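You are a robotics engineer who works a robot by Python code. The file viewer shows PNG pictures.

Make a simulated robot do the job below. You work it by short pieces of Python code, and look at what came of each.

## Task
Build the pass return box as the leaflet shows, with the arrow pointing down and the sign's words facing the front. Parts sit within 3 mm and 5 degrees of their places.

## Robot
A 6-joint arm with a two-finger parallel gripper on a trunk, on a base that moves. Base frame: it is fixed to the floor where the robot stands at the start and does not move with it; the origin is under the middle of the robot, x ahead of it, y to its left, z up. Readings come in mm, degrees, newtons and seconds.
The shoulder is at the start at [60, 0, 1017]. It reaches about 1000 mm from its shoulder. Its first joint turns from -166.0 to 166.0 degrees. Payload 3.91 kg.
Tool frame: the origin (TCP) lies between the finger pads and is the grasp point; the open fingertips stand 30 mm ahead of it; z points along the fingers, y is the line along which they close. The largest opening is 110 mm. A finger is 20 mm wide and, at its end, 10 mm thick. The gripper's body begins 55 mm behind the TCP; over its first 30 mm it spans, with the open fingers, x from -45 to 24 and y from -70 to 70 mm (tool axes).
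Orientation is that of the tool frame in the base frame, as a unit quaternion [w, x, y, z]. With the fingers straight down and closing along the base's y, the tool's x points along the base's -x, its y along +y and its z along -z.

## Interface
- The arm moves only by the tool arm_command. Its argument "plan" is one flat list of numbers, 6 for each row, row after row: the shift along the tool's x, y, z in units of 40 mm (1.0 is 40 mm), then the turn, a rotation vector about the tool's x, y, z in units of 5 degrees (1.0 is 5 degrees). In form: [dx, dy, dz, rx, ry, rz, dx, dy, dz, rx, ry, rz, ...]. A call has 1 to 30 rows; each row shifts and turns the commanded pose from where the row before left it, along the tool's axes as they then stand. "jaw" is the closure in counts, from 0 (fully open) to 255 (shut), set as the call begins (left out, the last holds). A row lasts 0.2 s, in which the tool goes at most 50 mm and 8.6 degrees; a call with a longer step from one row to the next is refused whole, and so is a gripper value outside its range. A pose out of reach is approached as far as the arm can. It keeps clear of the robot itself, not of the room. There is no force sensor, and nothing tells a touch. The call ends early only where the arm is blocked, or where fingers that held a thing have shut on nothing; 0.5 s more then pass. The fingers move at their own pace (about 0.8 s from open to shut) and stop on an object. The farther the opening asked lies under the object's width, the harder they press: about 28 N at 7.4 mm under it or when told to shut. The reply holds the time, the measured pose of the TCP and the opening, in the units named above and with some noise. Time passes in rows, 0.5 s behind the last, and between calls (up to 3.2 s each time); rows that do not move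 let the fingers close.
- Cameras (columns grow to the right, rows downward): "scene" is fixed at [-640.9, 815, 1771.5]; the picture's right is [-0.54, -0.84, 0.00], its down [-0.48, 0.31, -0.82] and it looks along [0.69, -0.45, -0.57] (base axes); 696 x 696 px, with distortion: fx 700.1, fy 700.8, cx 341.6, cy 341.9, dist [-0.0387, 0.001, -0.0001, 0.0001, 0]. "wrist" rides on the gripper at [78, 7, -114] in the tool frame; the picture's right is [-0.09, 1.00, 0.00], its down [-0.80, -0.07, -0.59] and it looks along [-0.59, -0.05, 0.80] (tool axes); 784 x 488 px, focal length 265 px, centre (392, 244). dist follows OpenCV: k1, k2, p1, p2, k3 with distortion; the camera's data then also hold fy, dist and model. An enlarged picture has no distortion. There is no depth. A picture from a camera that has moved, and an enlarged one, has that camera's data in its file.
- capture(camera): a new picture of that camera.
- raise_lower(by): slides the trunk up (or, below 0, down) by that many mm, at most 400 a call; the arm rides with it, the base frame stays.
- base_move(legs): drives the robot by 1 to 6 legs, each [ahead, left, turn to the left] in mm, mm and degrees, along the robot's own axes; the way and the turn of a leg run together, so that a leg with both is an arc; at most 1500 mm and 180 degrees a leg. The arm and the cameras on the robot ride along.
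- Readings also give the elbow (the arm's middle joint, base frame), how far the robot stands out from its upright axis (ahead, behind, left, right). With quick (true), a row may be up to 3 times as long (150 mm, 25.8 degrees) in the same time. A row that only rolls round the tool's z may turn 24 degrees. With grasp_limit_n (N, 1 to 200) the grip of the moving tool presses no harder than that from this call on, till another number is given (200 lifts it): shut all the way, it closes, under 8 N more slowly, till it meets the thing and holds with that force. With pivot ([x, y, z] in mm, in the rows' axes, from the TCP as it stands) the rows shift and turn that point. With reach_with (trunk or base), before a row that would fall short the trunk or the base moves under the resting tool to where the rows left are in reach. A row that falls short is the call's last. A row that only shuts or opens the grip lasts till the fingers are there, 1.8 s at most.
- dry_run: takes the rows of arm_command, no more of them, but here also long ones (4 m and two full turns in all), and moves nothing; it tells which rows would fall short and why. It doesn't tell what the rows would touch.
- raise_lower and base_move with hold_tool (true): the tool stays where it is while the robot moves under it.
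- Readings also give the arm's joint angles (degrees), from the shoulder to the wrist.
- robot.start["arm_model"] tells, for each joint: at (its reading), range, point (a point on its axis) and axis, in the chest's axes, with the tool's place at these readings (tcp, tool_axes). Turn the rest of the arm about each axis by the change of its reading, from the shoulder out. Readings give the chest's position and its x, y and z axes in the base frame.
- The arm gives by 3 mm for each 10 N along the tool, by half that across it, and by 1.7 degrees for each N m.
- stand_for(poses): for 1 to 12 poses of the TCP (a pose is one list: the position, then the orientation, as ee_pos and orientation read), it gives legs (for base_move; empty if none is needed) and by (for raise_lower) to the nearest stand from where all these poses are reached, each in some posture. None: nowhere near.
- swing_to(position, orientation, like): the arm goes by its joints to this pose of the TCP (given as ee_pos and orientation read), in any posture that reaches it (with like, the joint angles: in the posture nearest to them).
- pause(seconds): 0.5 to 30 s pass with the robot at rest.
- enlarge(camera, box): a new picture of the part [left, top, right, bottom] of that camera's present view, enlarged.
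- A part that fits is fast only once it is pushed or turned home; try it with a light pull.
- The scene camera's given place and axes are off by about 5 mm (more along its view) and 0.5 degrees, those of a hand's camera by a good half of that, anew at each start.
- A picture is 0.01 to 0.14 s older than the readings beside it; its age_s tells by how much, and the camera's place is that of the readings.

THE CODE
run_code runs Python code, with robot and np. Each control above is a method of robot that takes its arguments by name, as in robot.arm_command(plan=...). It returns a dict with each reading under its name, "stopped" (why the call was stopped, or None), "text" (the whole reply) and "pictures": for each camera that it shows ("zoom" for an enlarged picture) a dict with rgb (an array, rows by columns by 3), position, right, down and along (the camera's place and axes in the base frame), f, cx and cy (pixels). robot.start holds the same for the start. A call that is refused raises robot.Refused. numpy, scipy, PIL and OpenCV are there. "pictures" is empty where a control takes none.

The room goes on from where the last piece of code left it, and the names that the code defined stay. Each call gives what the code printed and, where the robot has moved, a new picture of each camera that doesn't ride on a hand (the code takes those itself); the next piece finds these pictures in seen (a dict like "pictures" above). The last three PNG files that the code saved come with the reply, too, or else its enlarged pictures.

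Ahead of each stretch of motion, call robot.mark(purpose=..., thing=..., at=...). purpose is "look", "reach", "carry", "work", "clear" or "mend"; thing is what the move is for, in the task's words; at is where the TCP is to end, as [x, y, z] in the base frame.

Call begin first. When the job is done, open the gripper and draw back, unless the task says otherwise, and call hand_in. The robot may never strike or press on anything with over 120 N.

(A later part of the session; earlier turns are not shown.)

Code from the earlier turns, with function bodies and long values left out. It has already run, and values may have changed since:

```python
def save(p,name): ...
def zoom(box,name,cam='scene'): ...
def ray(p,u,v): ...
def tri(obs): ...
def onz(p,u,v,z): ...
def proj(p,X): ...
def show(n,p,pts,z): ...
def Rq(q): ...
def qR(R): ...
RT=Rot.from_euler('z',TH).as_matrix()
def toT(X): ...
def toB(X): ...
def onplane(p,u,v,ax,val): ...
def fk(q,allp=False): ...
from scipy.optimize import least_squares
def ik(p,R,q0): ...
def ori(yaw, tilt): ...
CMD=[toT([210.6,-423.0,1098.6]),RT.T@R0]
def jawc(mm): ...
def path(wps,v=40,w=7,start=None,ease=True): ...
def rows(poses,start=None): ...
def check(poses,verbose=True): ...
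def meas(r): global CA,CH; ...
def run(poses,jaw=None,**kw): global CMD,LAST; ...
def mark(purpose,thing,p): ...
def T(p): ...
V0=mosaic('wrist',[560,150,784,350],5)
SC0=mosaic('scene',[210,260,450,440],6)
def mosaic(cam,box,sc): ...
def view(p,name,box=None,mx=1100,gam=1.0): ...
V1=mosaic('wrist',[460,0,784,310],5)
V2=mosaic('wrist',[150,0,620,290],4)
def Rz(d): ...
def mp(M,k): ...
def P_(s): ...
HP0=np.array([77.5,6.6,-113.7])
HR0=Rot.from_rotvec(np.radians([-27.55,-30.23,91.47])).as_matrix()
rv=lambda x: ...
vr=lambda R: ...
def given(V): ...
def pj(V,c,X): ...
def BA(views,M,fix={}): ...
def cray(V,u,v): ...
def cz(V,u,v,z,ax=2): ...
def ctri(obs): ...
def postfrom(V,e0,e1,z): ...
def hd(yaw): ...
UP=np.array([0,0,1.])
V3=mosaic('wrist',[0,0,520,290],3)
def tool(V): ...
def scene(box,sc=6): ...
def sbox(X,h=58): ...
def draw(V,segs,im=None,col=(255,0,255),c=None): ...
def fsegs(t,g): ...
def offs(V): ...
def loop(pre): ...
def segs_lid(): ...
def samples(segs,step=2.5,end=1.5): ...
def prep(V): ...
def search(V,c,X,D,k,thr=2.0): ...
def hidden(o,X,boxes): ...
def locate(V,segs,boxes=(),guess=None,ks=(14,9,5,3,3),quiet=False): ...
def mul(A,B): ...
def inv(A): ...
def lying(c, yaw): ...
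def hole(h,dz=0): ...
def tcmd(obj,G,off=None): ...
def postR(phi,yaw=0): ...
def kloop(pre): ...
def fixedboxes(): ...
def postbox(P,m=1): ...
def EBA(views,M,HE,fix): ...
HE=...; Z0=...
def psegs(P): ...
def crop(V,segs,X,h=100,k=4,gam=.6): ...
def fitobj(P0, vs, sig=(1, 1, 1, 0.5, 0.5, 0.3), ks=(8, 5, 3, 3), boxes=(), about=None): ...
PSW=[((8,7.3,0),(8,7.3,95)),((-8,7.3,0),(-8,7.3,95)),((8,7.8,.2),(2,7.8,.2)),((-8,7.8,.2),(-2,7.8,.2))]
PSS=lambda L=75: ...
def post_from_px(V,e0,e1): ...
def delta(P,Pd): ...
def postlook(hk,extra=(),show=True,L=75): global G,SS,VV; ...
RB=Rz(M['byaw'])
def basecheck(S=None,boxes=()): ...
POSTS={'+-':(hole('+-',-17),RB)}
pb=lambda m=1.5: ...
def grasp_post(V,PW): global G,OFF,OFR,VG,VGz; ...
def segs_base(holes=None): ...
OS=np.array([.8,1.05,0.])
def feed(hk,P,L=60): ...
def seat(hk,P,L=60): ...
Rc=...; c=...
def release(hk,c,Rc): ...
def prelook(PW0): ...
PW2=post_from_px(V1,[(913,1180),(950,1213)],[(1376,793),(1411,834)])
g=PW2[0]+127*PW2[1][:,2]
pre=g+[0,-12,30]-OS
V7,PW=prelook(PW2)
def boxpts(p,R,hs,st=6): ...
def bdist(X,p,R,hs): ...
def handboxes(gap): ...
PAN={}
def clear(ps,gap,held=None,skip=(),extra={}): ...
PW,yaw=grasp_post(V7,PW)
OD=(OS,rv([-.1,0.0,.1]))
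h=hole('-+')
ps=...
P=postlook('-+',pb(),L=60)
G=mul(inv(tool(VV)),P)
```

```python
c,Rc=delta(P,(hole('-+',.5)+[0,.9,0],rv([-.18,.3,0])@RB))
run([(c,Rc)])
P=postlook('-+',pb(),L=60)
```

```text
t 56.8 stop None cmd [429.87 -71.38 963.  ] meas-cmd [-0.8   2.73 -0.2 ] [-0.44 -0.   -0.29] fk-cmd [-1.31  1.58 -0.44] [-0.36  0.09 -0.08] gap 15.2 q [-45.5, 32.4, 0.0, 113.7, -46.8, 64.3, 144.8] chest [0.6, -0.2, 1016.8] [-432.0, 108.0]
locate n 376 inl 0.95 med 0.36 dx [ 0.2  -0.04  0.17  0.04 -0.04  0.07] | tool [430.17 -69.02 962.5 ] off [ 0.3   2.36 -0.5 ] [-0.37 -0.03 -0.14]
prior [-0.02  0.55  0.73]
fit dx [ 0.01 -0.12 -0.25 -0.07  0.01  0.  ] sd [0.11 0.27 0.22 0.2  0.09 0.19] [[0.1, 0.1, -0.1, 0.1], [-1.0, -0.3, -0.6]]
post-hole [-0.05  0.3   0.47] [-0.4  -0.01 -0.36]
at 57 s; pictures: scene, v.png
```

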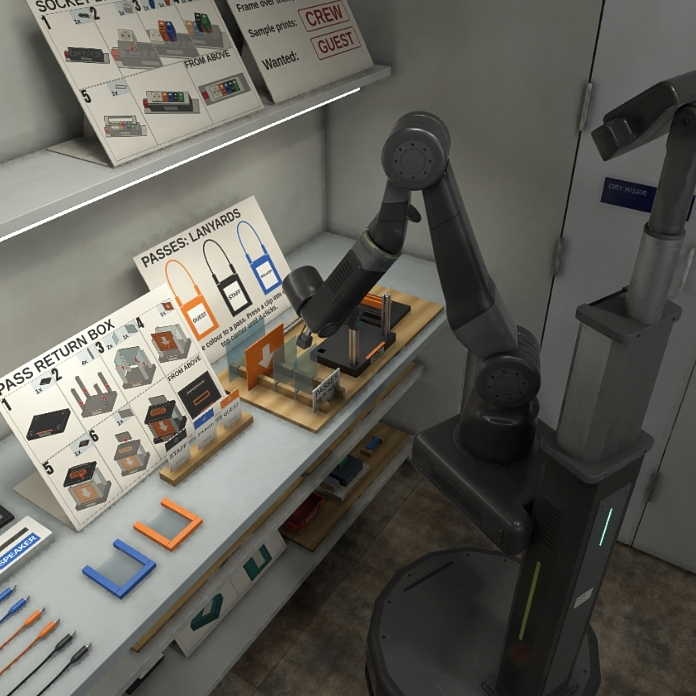

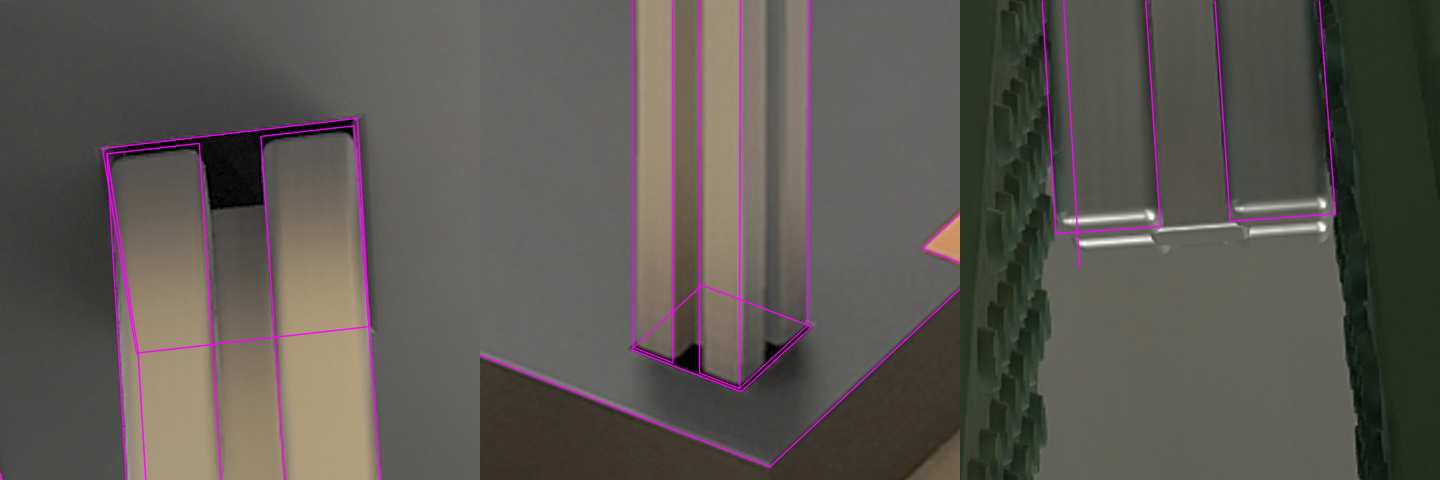

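```python
def feed2(hk,d=(0,0,0),L=60):
    c=CMD[0]+d;Rc=CMD[1];mark('work','post',c-18*UP)
    run([(c-.7*UP,Rc),(c-3*UP,Rc),(c-6*UP,Rc)])
    return postlook(hk,pb(),L=L)
P=feed2('-+')
if P[0][2]-hole('-+')[2]<-4.3: P,c,Rc=seat('-+',P)
```

```text
t 57.6 stop None cmd [429.87 -71.38 957.  ] meas-cmd [-0.75  0.63 -1.  ] [-0.41  0.15 -0.35] fk-cmd [-0.98  1.37 -0.34] [-0.37  0.01 -0.19] gap 15.2 q [-45.4, 33.2, 0.0, 113.9, -47.2, 63.6, 145.7] chest [0.7, -0.2, 1016.8] [-432.0, 108.0]
locate n 385 inl 0.93 med 0.34 dx [-0.25  0.7   0.57 -0.01 -0.06  0.06] | tool [430.42 -69.   956.3 ] off [ 0.56  2.39 -0.71] [-0.42  0.01 -0.17]
prior [ 0.14  0.46 -5.46]
fit dx [-0.01 -0.06  0.   -0.24  0.04 -0.  ] sd [0.11 0.27 0.3  0.24 0.09 0.2 ] [[0.0, 0.0], [-0.1, 0.1]]
post-hole [ 0.06 -0.06 -5.45] [-0.61  0.05 -0.39]
t 58.7 stop None cmd [429.56 -74.1  939.18] meas-cmd [-0.38  4.96  5.12] [-0.77 -0.07  0.05] fk-cmd [-0.03  3.02  5.12] [-0.9  -0.09 -0.03] gap 15.2 q [-45.1, 34.7, 0.0, 114.7, -48.7, 61.6, 147.4] chest [-0.3, 1.1, 1017.2] [-432.0, 108.0]
locate n 390 inl 0.97 med 0.36 dx [-0.17 -0.27  0.3  -0.08 -0.01 -0.01] | tool [430.14 -69.86 944.57] off [0.58 4.24 5.39] [-0.91 -0.12 -0.  ]
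prior [  0.48  -0.13 -17.23]
fit dx [-0.01 -0.04  0.   -0.1   0.19  0.  ] sd [0.11 0.27 0.3  0.26 0.11 0.2 ] [[0.1, 0.0], [-0.4, 0.3]]
post-hole [  0.09  -0.37 -17.23] [-0.36  0.02  0.17]
at 59 s; pictures: scene, v.png
```

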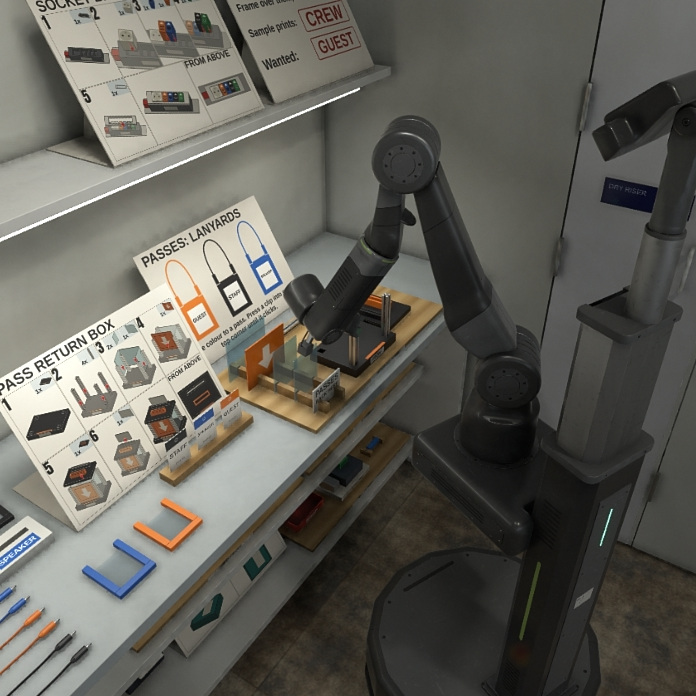

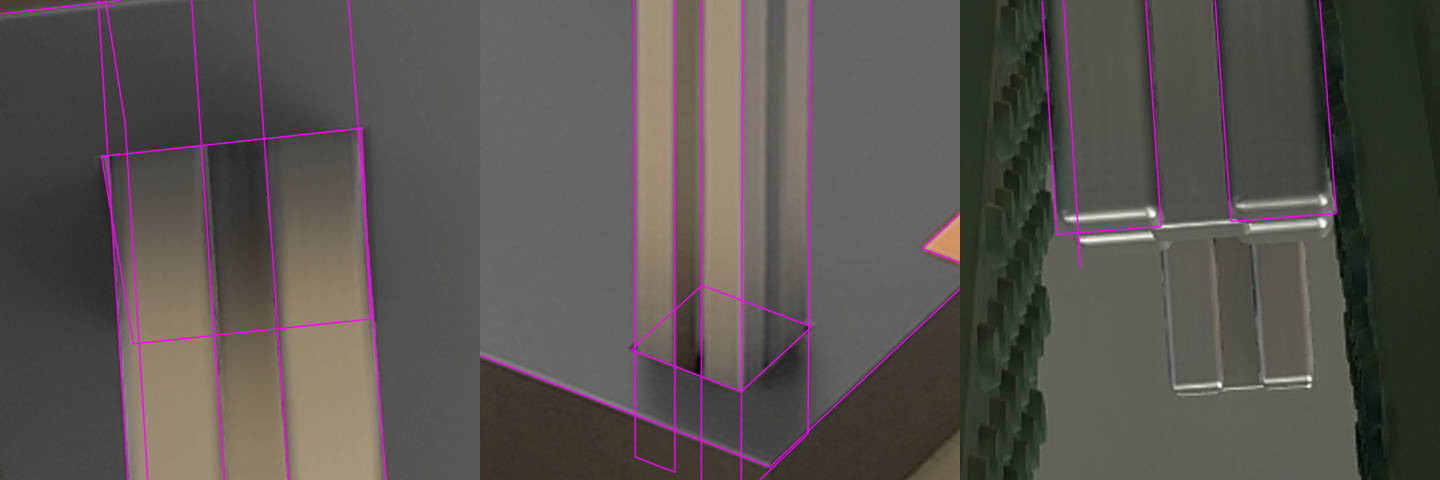

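```python
print(ctri([(V3,1507,475),(V2,1731,630)]),cz(SC0,560,222,803))
release('-+',c,Rc)
a=np.mean([cz(V7,1284,459,Z0+15.7),cz(V7,1350,453,Z0+15.7)],0);b=np.mean([cz(V7,1253,5,Z0+15.7),cz(V7,1309,2,Z0+15.7)],0);yw=np.degrees(np.arctan2(*(b-a)[1::-1]));print(a,b,yw)
a=np.mean([cz(V2,1505,110,Z0+15.7),cz(V2,1569,115,Z0+15.7)],0);print(a)
PW1=lying(a+64.5*hd(yw),yw)
g=PW1[0]+127*PW1[1][:,2];g[2]=Z0+29.6;pre=g+[0,-12,30]-OS
ps=path([(c+[0,6,45],ori(90,-42)),(c+[60,-25,62],ori(90,-20)),(pre+[-18,22,100],ori(90,28)),(pre,ori(yw,45))]);check(ps,False);clear(ps+[(g,ori(90,45))],32)
view(SS,'s.png',mx=200)
```

```text
(array([ 729.76, -313.53,  805.96]), [0.06, 0.06]) [ 731.09 -314.21  803.  ]
t 59.3 stop None cmd [429.56 -72.8  944.88] meas-cmd [0.51 1.73 0.22] [-0.66 -0.05 -0.06] fk-cmd [-0.89  1.17  0.4 ] [-0.65 -0.06 -0.05] gap 15.2 q [-45.0, 34.4, 0.0, 114.8, -48.5, 61.5, 147.1] chest [1.1, 0.7, 1017.3] [-432.0, 108.0]
t 60.1 stop None cmd [429.56 -72.8  944.88] meas-cmd [ 0.52  1.5  -0.18] [-0.14  0.29 -0.07] fk-cmd [-0.53  1.    0.23] [-0.13  0.16 -0.1 ] gap 32.3 q [-44.8, 34.3, 0.0, 114.6, -48.0, 61.3, 146.4] chest [1.2, 0.8, 1017.6] [-432.0, 108.0]
[ 654.37 -203.85  827.5 ] [656.06 -79.19 827.5 ] 89.2229605554909
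[ 654.81 -201.34  827.5 ]
16 every row is in reach
{'post-+': (7.5, 'f1', 0), 'lid': (24.1, 'body', 16), 'holder': (20.2, 'body', 16), 'lany': (17.0, 'body', 16)}
at 60 s; pictures: scene, s.png
```

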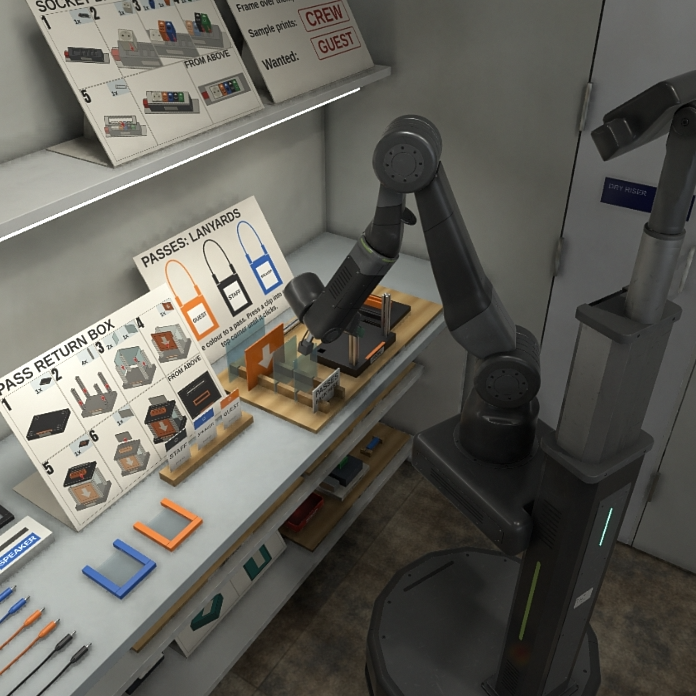

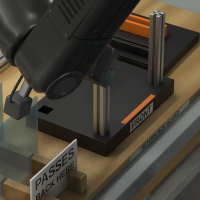

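```python
mark('reach','post',g);run(ps)
V8,PW=prelook(PW1)
```

```text
t 64.1 stop None cmd [ 654.05 -211.89  871.4 ] meas-cmd [ 0.45  0.73 -0.2 ] [-0.12  0.23  0.18] fk-cmd [-1.57  1.18  1.29] [-0.15  0.15  0.15] gap 32.3 q [0.8, 67.0, 0.0, 43.7, 40.0, 91.2, 58.7] chest [1.2, -1.0, 1017.8] [-432.0, 108.0]
locate n 192 inl 0.95 med 0.09 dx [-0.04 -0.34 -0.06 -0.03  0.01 -0.04] | tool [ 655.12 -211.19  871.18] off [ 1.07  0.7  -0.22] [-0.11  0.21  0.08]
fit dx [-0.2  -0.21 -0.    0.   -0.    0.13] sd [0.26 0.11 0.05 0.03 0.03 0.26] [[-1.2, 1.2, -0.1, -0.1]]
[656.37 -72.06 819.8 ]
at 64 s; pictures: scene, v.png
```

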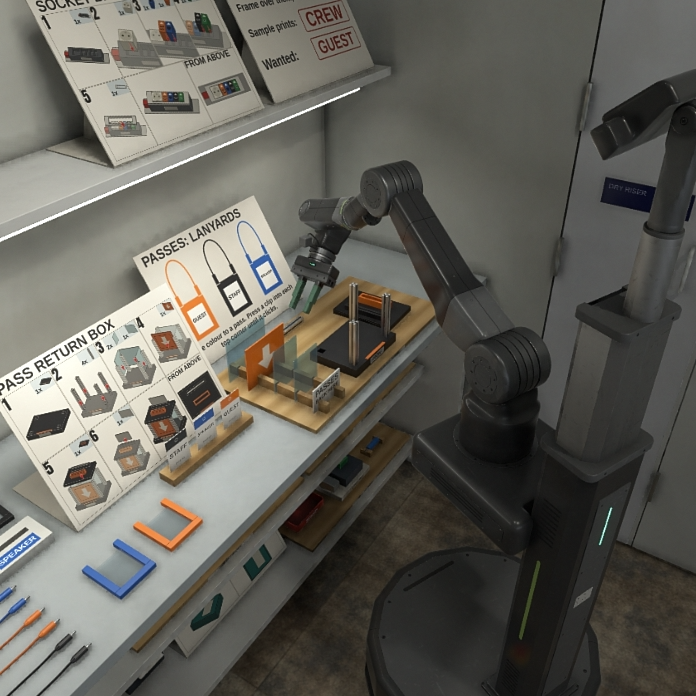

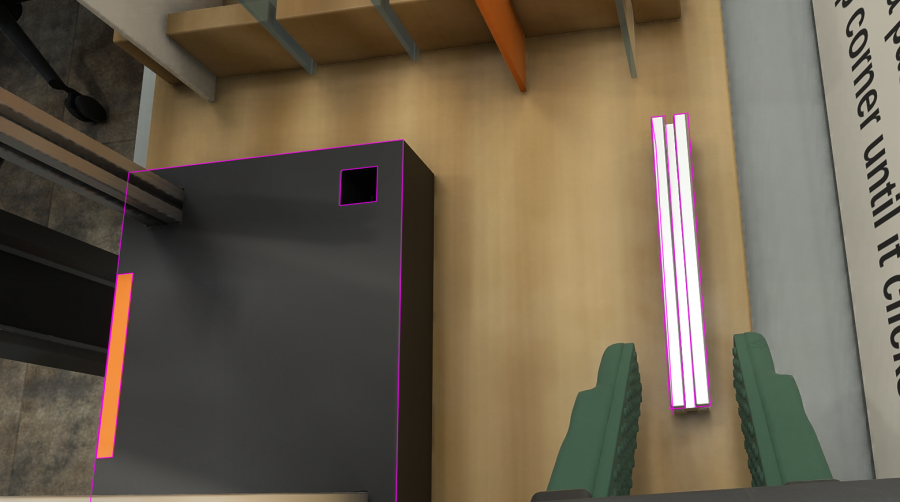

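```python
V8z=mosaic('wrist',[20,0,420,82],6);V8z['c']=V8['c'];save(V8z,'p.png')
PW,yaw=grasp_post(V8,PW)
OD=(np.array([.7,2.0,-.3]),rv([-.2,0.1,.1]));h=hole('++')
G0=(G[0]*[1,0,1],G[1])
ps=path([tcmd((PW[0]+[0,-3,36],postR(4,yaw-90)),G),tcmd((np.array([610,-92,882.]),postR(42,0)),G),tcmd((h+[12,-2,36],postR(83,-.4)),G0,OD),tcmd((h+[0,0,7],RB),G0,OD)])+[tcmd((h+[0,0,2.5],RB),G0,OD)];check(ps,False)
clear(ps+[(ps[-1][0]-20*UP,ps[-1][1])],16,postbox(G,0))
```

```text
t 64.9 stop None cmd [ 653.88 -199.76  841.62] meas-cmd [ 1.61  1.4  -0.12] [-0.28 -0.15  0.05] fk-cmd [-0.98  1.35  0.88] [-0.34 -0.16  0.06] gap 32.3 q [-0.1, 68.8, 0.0, 45.3, 40.5, 87.7, 56.8] chest [1.2, -1.0, 1017.9] [-432.0, 108.0]
t 65.6 stop None cmd [ 653.88 -199.76  841.62] meas-cmd [ 0.32  2.19 -1.42] [-0.12  0.07  0.08] fk-cmd [-1.9   1.78  1.83] [-0.23  0.03  0.11] gap 15.1 q [-0.1, 68.7, 0.0, 45.4, 40.5, 87.9, 56.9] chest [1.2, -1.0, 1017.8] [-432.0, 108.0]
locate n 133 inl 1.0 med 0.08 dx [ 0.17 -1.    1.14 -0.08  0.02 -0.1 ] | tool [ 654.55 -198.91  841.79] off [0.68 0.85 0.17] [-0.21  0.05  0.01]
fit dx [-0.56 -0.05 -0.    0.   -0.    0.12] sd [0.08 0.07 0.05 0.03 0.03 0.08] [[-0.0, 0.1, -0.1, -0.1]]
G [ 74.28  -0.39 105.1 ] [-100.63 -100.78   41.58]
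16 every row is in reach
{'s1': (26.4, 'cam', 16), 's2': (39.7, 'cam', 16), 'base': (-5.4, 'held', 16), 'holder': (37.6, 'body', 0), 'lany': (30.4, 'body', 0)}
at 66 s; pictures: scene, g.png
```

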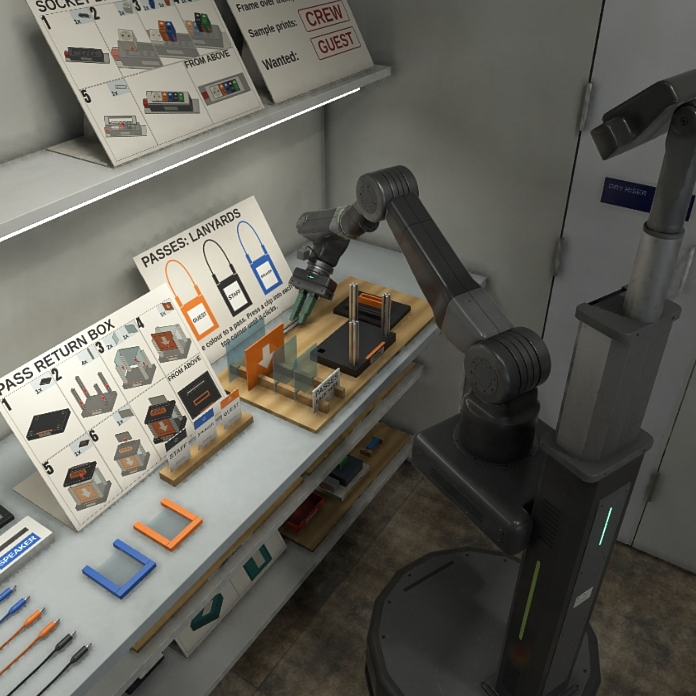

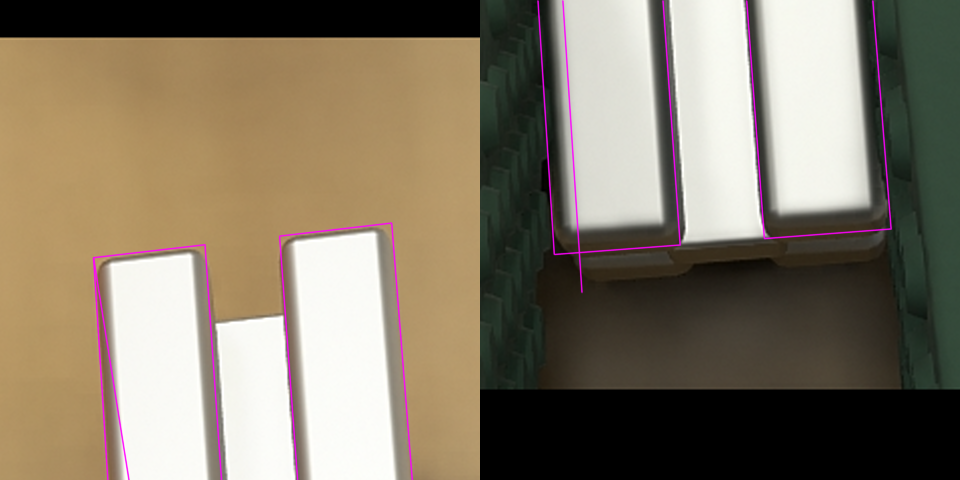

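```python
mark('carry','post',ps[-1][0]-20*UP)
run(ps)
P=postlook('++',pb(),L=60);G=mul(inv(tool(VV)),P)
```

```text
t 69.3 stop None cmd [518.91 -73.43 964.12] meas-cmd [-0.24  2.21 -0.92] [-0.32  0.16  0.45] fk-cmd [-1.57  0.74 -1.26] [-0.28  0.28  0.19] gap 15.1 q [-41.2, 39.7, 0.0, 99.2, -47.4, 66.9, 137.0] chest [0.5, 0.1, 1017.2] [-432.0, 108.0]
locate n 370 inl 0.96 med 0.21 dx [-0.51 -0.7   0.38  0.08 -0.17 -0.11] | tool [519.15 -71.71 962.83] off [ 0.23  1.72 -1.29] [-0.24  0.03  0.26]
prior [-0.65 -0.37  1.52]
fit dx [ 0.03  0.03  0.02  0.06 -0.11  0.01] sd [0.11 0.27 0.22 0.2  0.09 0.19] [[-0.1, 0.1, -0.0, 0.0], [-0.2, 0.4, -0.1]]
post-hole [-0.41 -0.23  1.54] [ 0.01 -0.17  0.17]
at 69 s; pictures: scene, v.png
```

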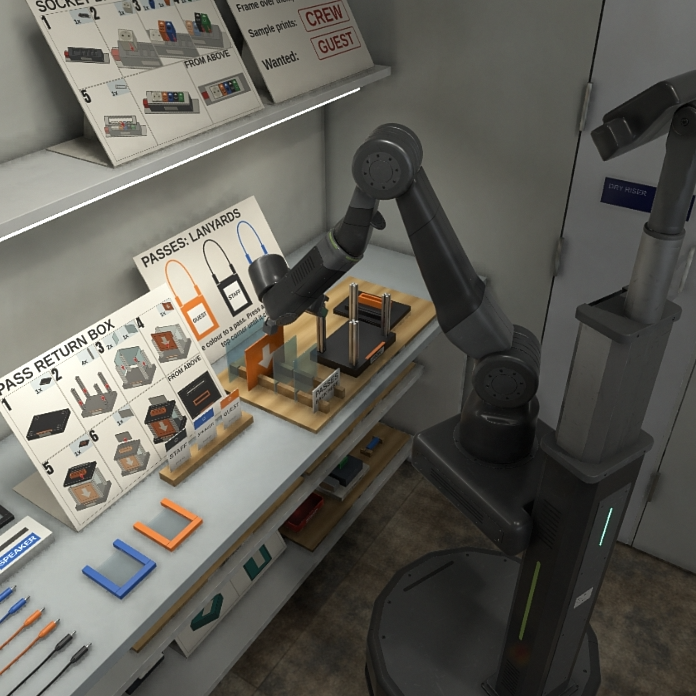

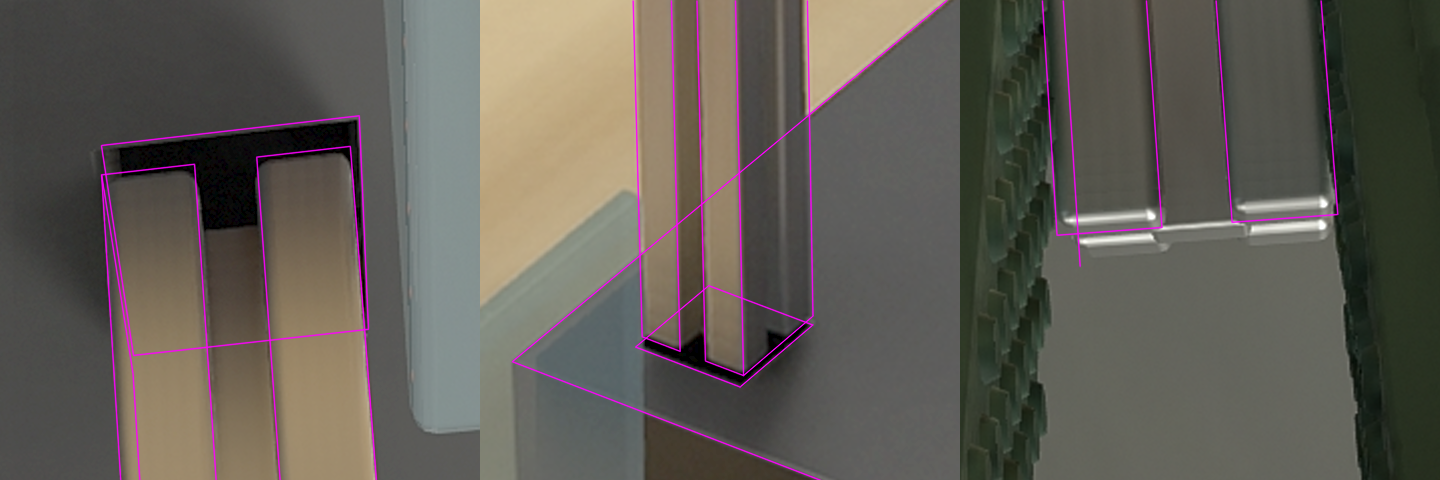

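```python
V9=mosaic('wrist',[0,0,784,160],3);V9['c']=VV['c'];save(V9,'p.png')
P=feed2('++',(.3,.25,0))
if P[0][2]-hole('++')[2]<-3.5: P,c,Rc=seat('++',P)
```

```text
t 70.3 stop None cmd [519.21 -73.18 958.12] meas-cmd [ 2.    3.24 -0.52] [-0.27  0.47  0.12] fk-cmd [-0.83  1.   -0.51] [-0.31  0.41  0.12] gap 15.1 q [-41.2, 40.4, 0.0, 99.1, -47.5, 66.6, 137.4] chest [0.4, 0.1, 1017.2] [-432.0, 108.0]
locate n 361 inl 0.94 med 0.2 dx [-1.01 -1.06 -0.55 -0.07 -0.07  0.04] | tool [520.39 -70.91 957.11] off [ 1.17  2.26 -1.01] [-0.34  0.34  0.23]
prior [ 0.13  0.33 -4.14]
fit dx [ 0.    0.   -0.   -0.06  0.01  0.01] sd [0.11 0.27 0.3  0.25 0.1  0.2 ] [[-0.0, 0.1], [-0.3, 0.4]]
post-hole [ 0.12  0.21 -4.14] [-0.15  0.14  0.15]
t 71.4 stop None cmd [518.83 -75.12 938.81] meas-cmd [0.99 3.28 5.09] [-0.35  0.06 -0.13] fk-cmd [0.4  2.35 4.84] [-0.33  0.03 -0.16] gap 15.1 q [-41.0, 41.9, 0.0, 99.5, -48.2, 65.1, 139.5] chest [0.3, 0.1, 1018.4] [-432.0, 108.0]
locate n 343 inl 0.88 med 0.38 dx [ 0.51  1.15  1.7   0.12  0.   -0.17] | tool [520.69 -70.67 944.86] off [1.86 4.45 6.05] [-0.24  0.   -0.3 ]
prior [  1.24   1.14 -16.48]
fit dx [-0.05 -0.28  0.   -1.01  0.11 -0.02] sd [0.12 0.27 0.3  0.27 0.12 0.2 ] [[0.2, -0.3], [-1.0, -0.2]]
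post-hole [  0.97  -1.12 -16.47] [-0.85 -0.24 -0.55]
at 71 s; pictures: scene, v.png
```

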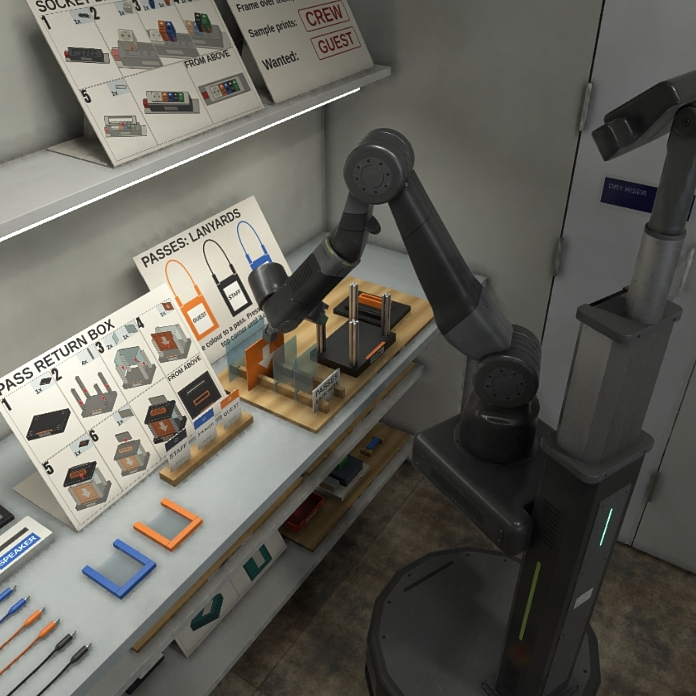

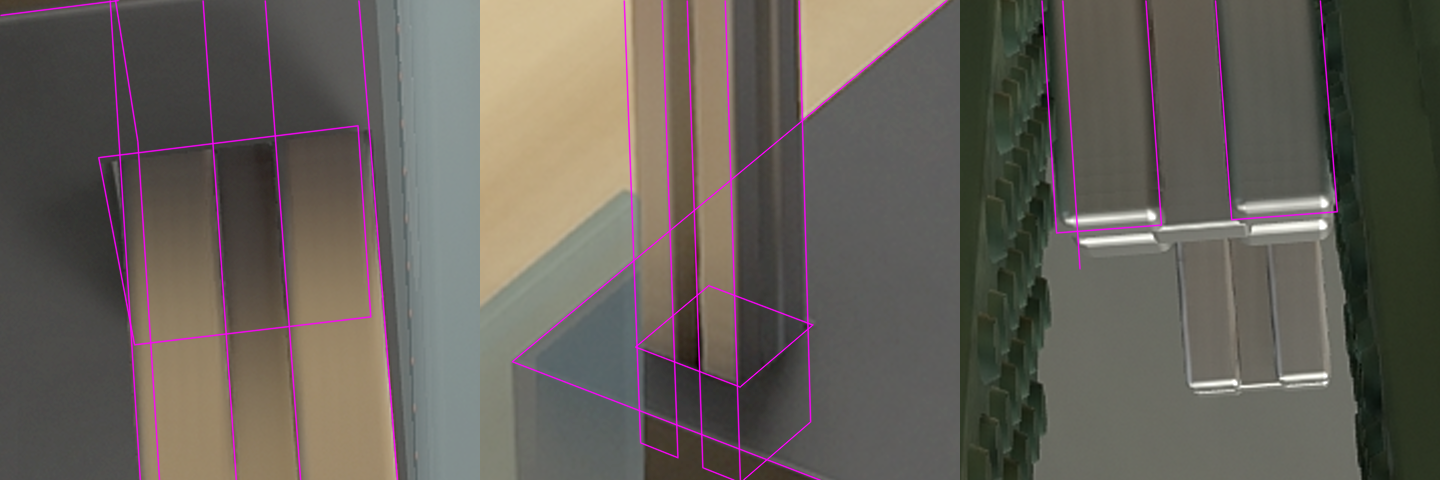

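View /workdir/runs/start0/p.png

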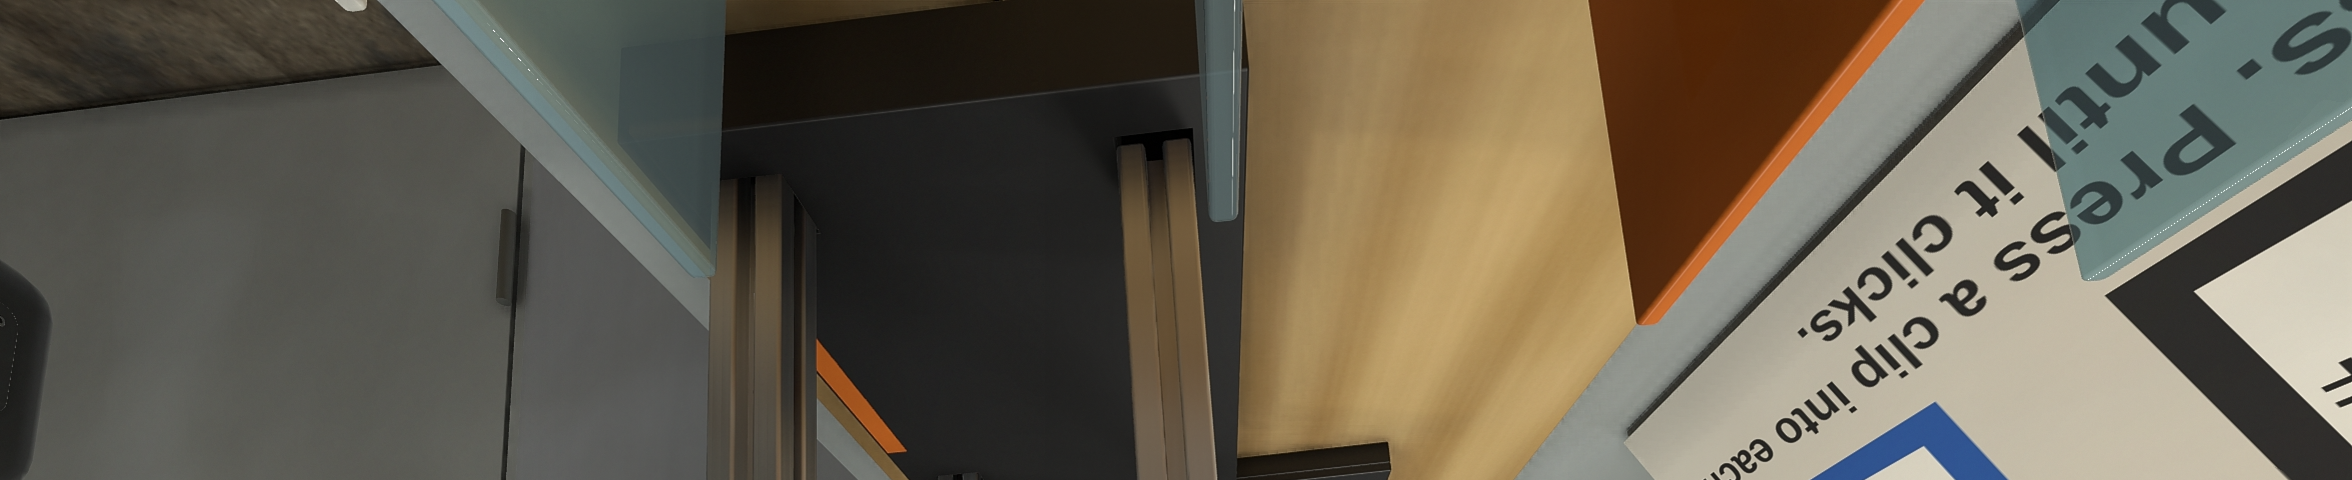

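```python
release('++',c,Rc)
print([ctri([(V9,*a),(SC0,*b)]) for a,b in [((706,277),(638,497)),((1224,219),(517,451)),((1647,323),(437,376)),((2092,280),(325,333))]])
pre=np.array([474,23,Z0+110+30+12])-[.8,1.5,0]
ps=path([(c+[0,14,36],ori(90,-40)),(c+[-22,58,50],ori(90,-22)),(pre,ori(90,-5))]);check(ps,False);clear(ps,32)
mark('reach','side panel',pre-37*UP);run(ps,jaw=26)
V10=mosaic('wrist',[60,0,724,290],3);save(V10,'v.png');S10=scene([210,260,450,440])
```

```text
t 72.0 stop None cmd [518.83 -73.82 944.51] meas-cmd [ 1.27  1.64 -0.51] [-0.26  0.12 -0.15] fk-cmd [-0.77  1.63  0.12] [-0.26  0.16 -0.12] gap 15.1 q [-41.1, 41.7, 0.0, 99.6, -48.0, 65.2, 139.3] chest [2.0, 0.2, 1016.8] [-432.0, 108.0]
t 72.7 stop None cmd [518.83 -73.82 944.51] meas-cmd [ 2.42  2.   -1.01] [-0.41  0.15 -0.16] fk-cmd [ 0.09  1.76 -0.11] [-0.32  0.07 -0.11] gap 32.4 q [-41.1, 41.8, 0.0, 99.5, -48.1, 65.2, 139.4] chest [2.2, 0.4, 1017.0] [-432.0, 108.0]
[(array([473.55,  -9.45, 922.33]), [0.07, 0.07]), (array([528.65, -10.96, 921.41]), [0.11, 0.11]), (array([583.46, -35.19, 922.25]), [0.12, 0.12]), (array([635.5 , -33.33, 924.34]), [0.35, 0.35])]
8 every row is in reach
{'post++': (6.8, 'f1', 0), 's1': (27.0, 'f1', 7), 's2': (17.7, 'f1', 7)}
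t 75.2 stop None cmd [473.2  21.5 963.8] meas-cmd [ 0.83  2.47 -1.6 ] [-0.59  0.2   0.01] fk-cmd [-0.7   1.69 -0.77] [-0.45  0.18  0.13] gap 26.6 q [-41.9, 28.2, 0.0, 99.2, -6.3, 54.6, 111.5] chest [1.9, 0.2, 1017.0] [-432.0, 108.0]
at 75 s; pictures: scene, v.png
```

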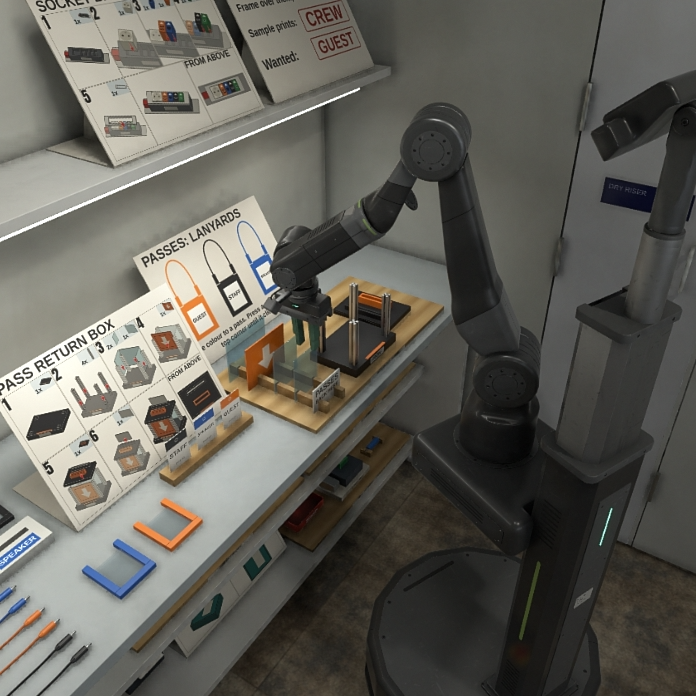

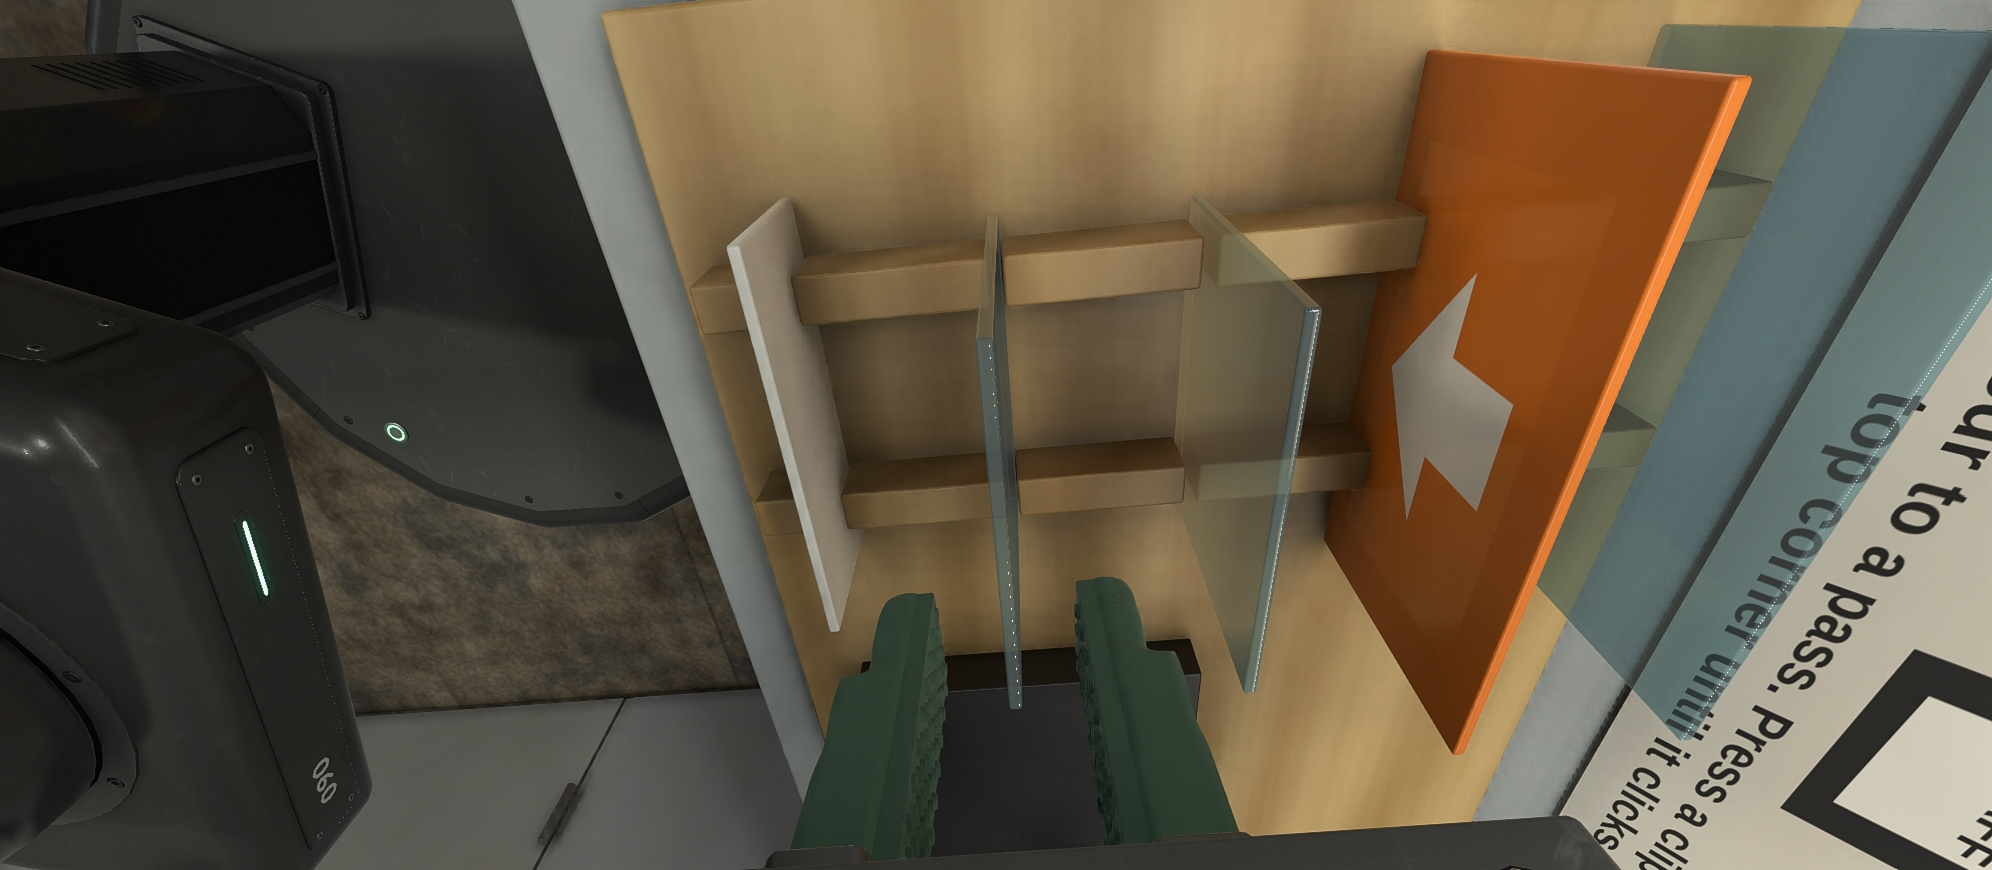

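```python
def sil(P,hs,cam,r=.5,sel=None):
    # silhouette edges (local coords) of a rounded box centred at P
    hs=np.array(hs,float);o=(cam-P[0])@P[1];out=[];keys=[]
    for ax in range(3):
        i,j=[k for k in range(3) if k!=ax]
        for si in (1,-1):
            for sj in (1,-1):
                key=(ax,si,sj)
                if (key not in sel) if sel is not None else ((si*o[i]>hs[i])==(sj*o[j]>hs[j])): continue
                m=np.zeros(3);m[i]=si*(hs[i]-r);m[j]=sj*(hs[j]-r);e=np.eye(3)[ax]
                n=np.cross(e,m-o);n/=np.linalg.norm(n)
                if n[i]*si+n[j]*sj<0: n=-n
                out.append((m+r*n-e*hs[ax],m+r*n+e*hs[ax]));keys.append(key)
    return out,keys
def panP(p):
    R=Rz(p[2])@rv([0,p[3],0]);return (np.array([p[0],p[1],Z0])+R[:,2]*p[5]/2,R),np.array([p[6],p[4],p[5]/2])
W_=lambda P,s:[(P[0]+P[1]@np.array(a,float),P[0]+P[1]@np.array(b,float)) for a,b in s]
def fromread(V):
    g=given(V);Rt=g[1]@HR0.T;pt=g[0]-Rt@HP0
    pt=(pt+toT(V['read']['ee_pos']))/2;Rt=rv(vr(RT.T@Rq(V['read']['orientation'])@Rt.T)/2)@Rt
    V['c']=(pt+Rt@HE[0],Rt@HE[1]);return pt,Rt
fromread(V10)
for n,ob in dict(signTL=[(V10,733,246),(SC0,619,787)],signTR=[(V10,835,630),(SC0,775,648)],s2TL=[(V10,983,338),(SC0,504,608)],s2TR=[(V10,1016,708),(V9,706,277),(SC0,638,497)],s1TL=[(V10,1312,310),(SC0,377,559)],fTL=[(V10,1742,77),(SC0,211,544)],fBL=[(V10,1431,51),(SC0,231,788)],bBL=[(V10,1667,26),(SC0,118,739)],s2BL=[(V10,993,215),(SC0,513,855)],bTR=[(V10,1684,741),(V9,2092,280),(SC0,325,333)]).items(): print(n,*ctri(ob))
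PP={'sign':[420,32.5,-.6,0,49,60,1.5],'s2':[475,31,-.4,-.5,41,110,1.5],'s1':[530,30.5,-.6,-.5,41,110,1.5],'front':[585.3,30.5,-.5,-.5,66,110,1.5],'back':[640,31,-.6,-.5,66,110,1.5]}
def fitpanels(PP,views,free,ks=(9,6,3,3)):
    names=list(PP);x0=np.r_[np.concatenate([PP[n] for n in names]),np.zeros(6)];x=x0.copy();c0=free['c']
    cam=lambda V,x:(c0[0]+x[-6:-3],rv(x[-3:])@c0[1]) if V is free else V['c']
    sig=np.r_[np.tile([3,3,1,1,1,2,.3],len(names)),[.6]*3,[.1]*3]
    for k in ks:
        ob=[]
        for i,n in enumerate(names):
            P,hs=panP(x[7*i:7*i+7]);occ=[(lambda q:(q[0][0],q[0][1],q[1]+1))(panP(x[7*j:7*j+7])) for j,m in enumerate(names) if m!=n and m in('front','sign')]
            occ+=[(np.array([530,v,Z0+10]),np.eye(3),[135,9,13]) for v in (3,57)]
            for V in views:
                c=cam(V,x);s,keys=sil(P,hs,c[0]);X,D,I=samples(W_(P,s));A=np.array([a for a,b in W_(P,s)])[I];B=np.array([b for a,b in W_(P,s)])[I]
                t=np.linalg.norm(X-A,axis=1)/np.linalg.norm(B-A,axis=1);e,nn,ok=search(V,c,X,D,k if V['cam']=='wrist' else max(2,k*.6));ok&=~hidden(c[0],X,occ)
                if ok.sum(): cnt=np.bincount(I[ok],minlength=len(s));ob.append((i,V,keys,I[ok],t[ok,None],e[ok],nn[ok],np.sqrt(2/np.maximum(cnt[I[ok]],6))))
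        def rs(x):
            out=[]
            for i,V,keys,I,t,e,nn,w in ob:
                P,hs=panP(x[7*i:7*i+7]);c=cam(V,x);s=np.array(W_(P,sil(P,hs,c[0],sel=keys)[0]));out.append(((pj(V,c,s[I,0]*(1-t)+s[I,1]*t)-e)*nn).sum(1))
            return out
        sc=max(1,k/3)
        x=least_squares(lambda x:np.concatenate([np.sign(r)*sc*np.sqrt(np.log1p(r*r/sc/sc))*o[-1]/.7 for r,o in zip(rs(x),ob)]+[(x-x0)/sig]),x,max_nfev=8).x
    free['c']=cam(free,x);print('cam',x[-6:],[round(float(np.median(abs(r))),1) for r in rs(x)])
    out={n:x[7*i:7*i+7] for i,n in enumerate(names)}
    for n in out: print(n,out[n])
    return out
PP=fitpanels(PP,[SC0,V0,V8z,V9,V10],V10)
allp=lambda V:sum([W_(panP(p)[0],sil(*panP(p),V['c'][0])[0]) for p in PP.values()],[])
view(draw(V10,allp(V10)),'v.png',box=[650,0,1992,800],mx=1400);view(draw(S10,allp(S10)+sum([W_((postbox(P)[0],P[1]),sil((postbox(P)[0],P[1]),[8,8,65],S10['c'][0],.7)[0]) for P in POSTS.values()],[])),'s.png',mx=1500)
print(tool(V10)[0],offs(V10)[0],vr(offs(V10)[1]))
```

```text
signTL [421.07  81.31 871.78] [0.65, 0.65]
signTR [420.49 -17.86 870.53] [0.02, 0.02]
s2TL [473.91  72.67 922.6 ] [0.55, 0.55]
s2TR [473.64  -9.4  922.3 ] [0.18, 0.14, 0.09]
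s1TL [528.84  72.41 922.58] [0.06, 0.06]
fTL [583.68  97.28 922.93] [0.16, 0.16]
fBL [586.12  96.87 811.55] [0.27, 0.27]
bBL [641.56  96.26 811.04] [0.01, 0.01]
s2BL [475.93  72.35 811.33] [0.44, 0.44]
bTR [635.95 -33.75 924.1 ] [0.15, 0.38, 0.35]
cam [-0.13  0.22  0.38  0.03 -0.07 -0.01] [0.2, 0.2, 0.1, 0.1, 0.1, 0.2, 0.5, 0.3, 0.3, 0.3, 0.2, 0.7, 0.2, 0.1, 0.4, 0.5, 0.2, 0.4, 0.3, 0.3, 0.4, 0.3, 0.1, 0.4, 0.4]
sign [420.87  32.32  -0.43   0.    49.93  59.92   1.45]
s2 [475.87  31.96  -0.46  -0.98  41.25 110.96   1.42]
s1 [530.88  31.68  -0.4   -1.11  41.23 111.18   1.52]
front [586.02  31.04  -0.48  -1.11  66.18 110.98   1.44]
back [641.09  30.66  -0.51  -1.05  66.29 109.97   1.44]
[474.22  23.99 962.79] [ 1.02  2.49 -1.01] [-0.51  0.07  0.05]
at 75 s; pictures: v.png, s.png
```

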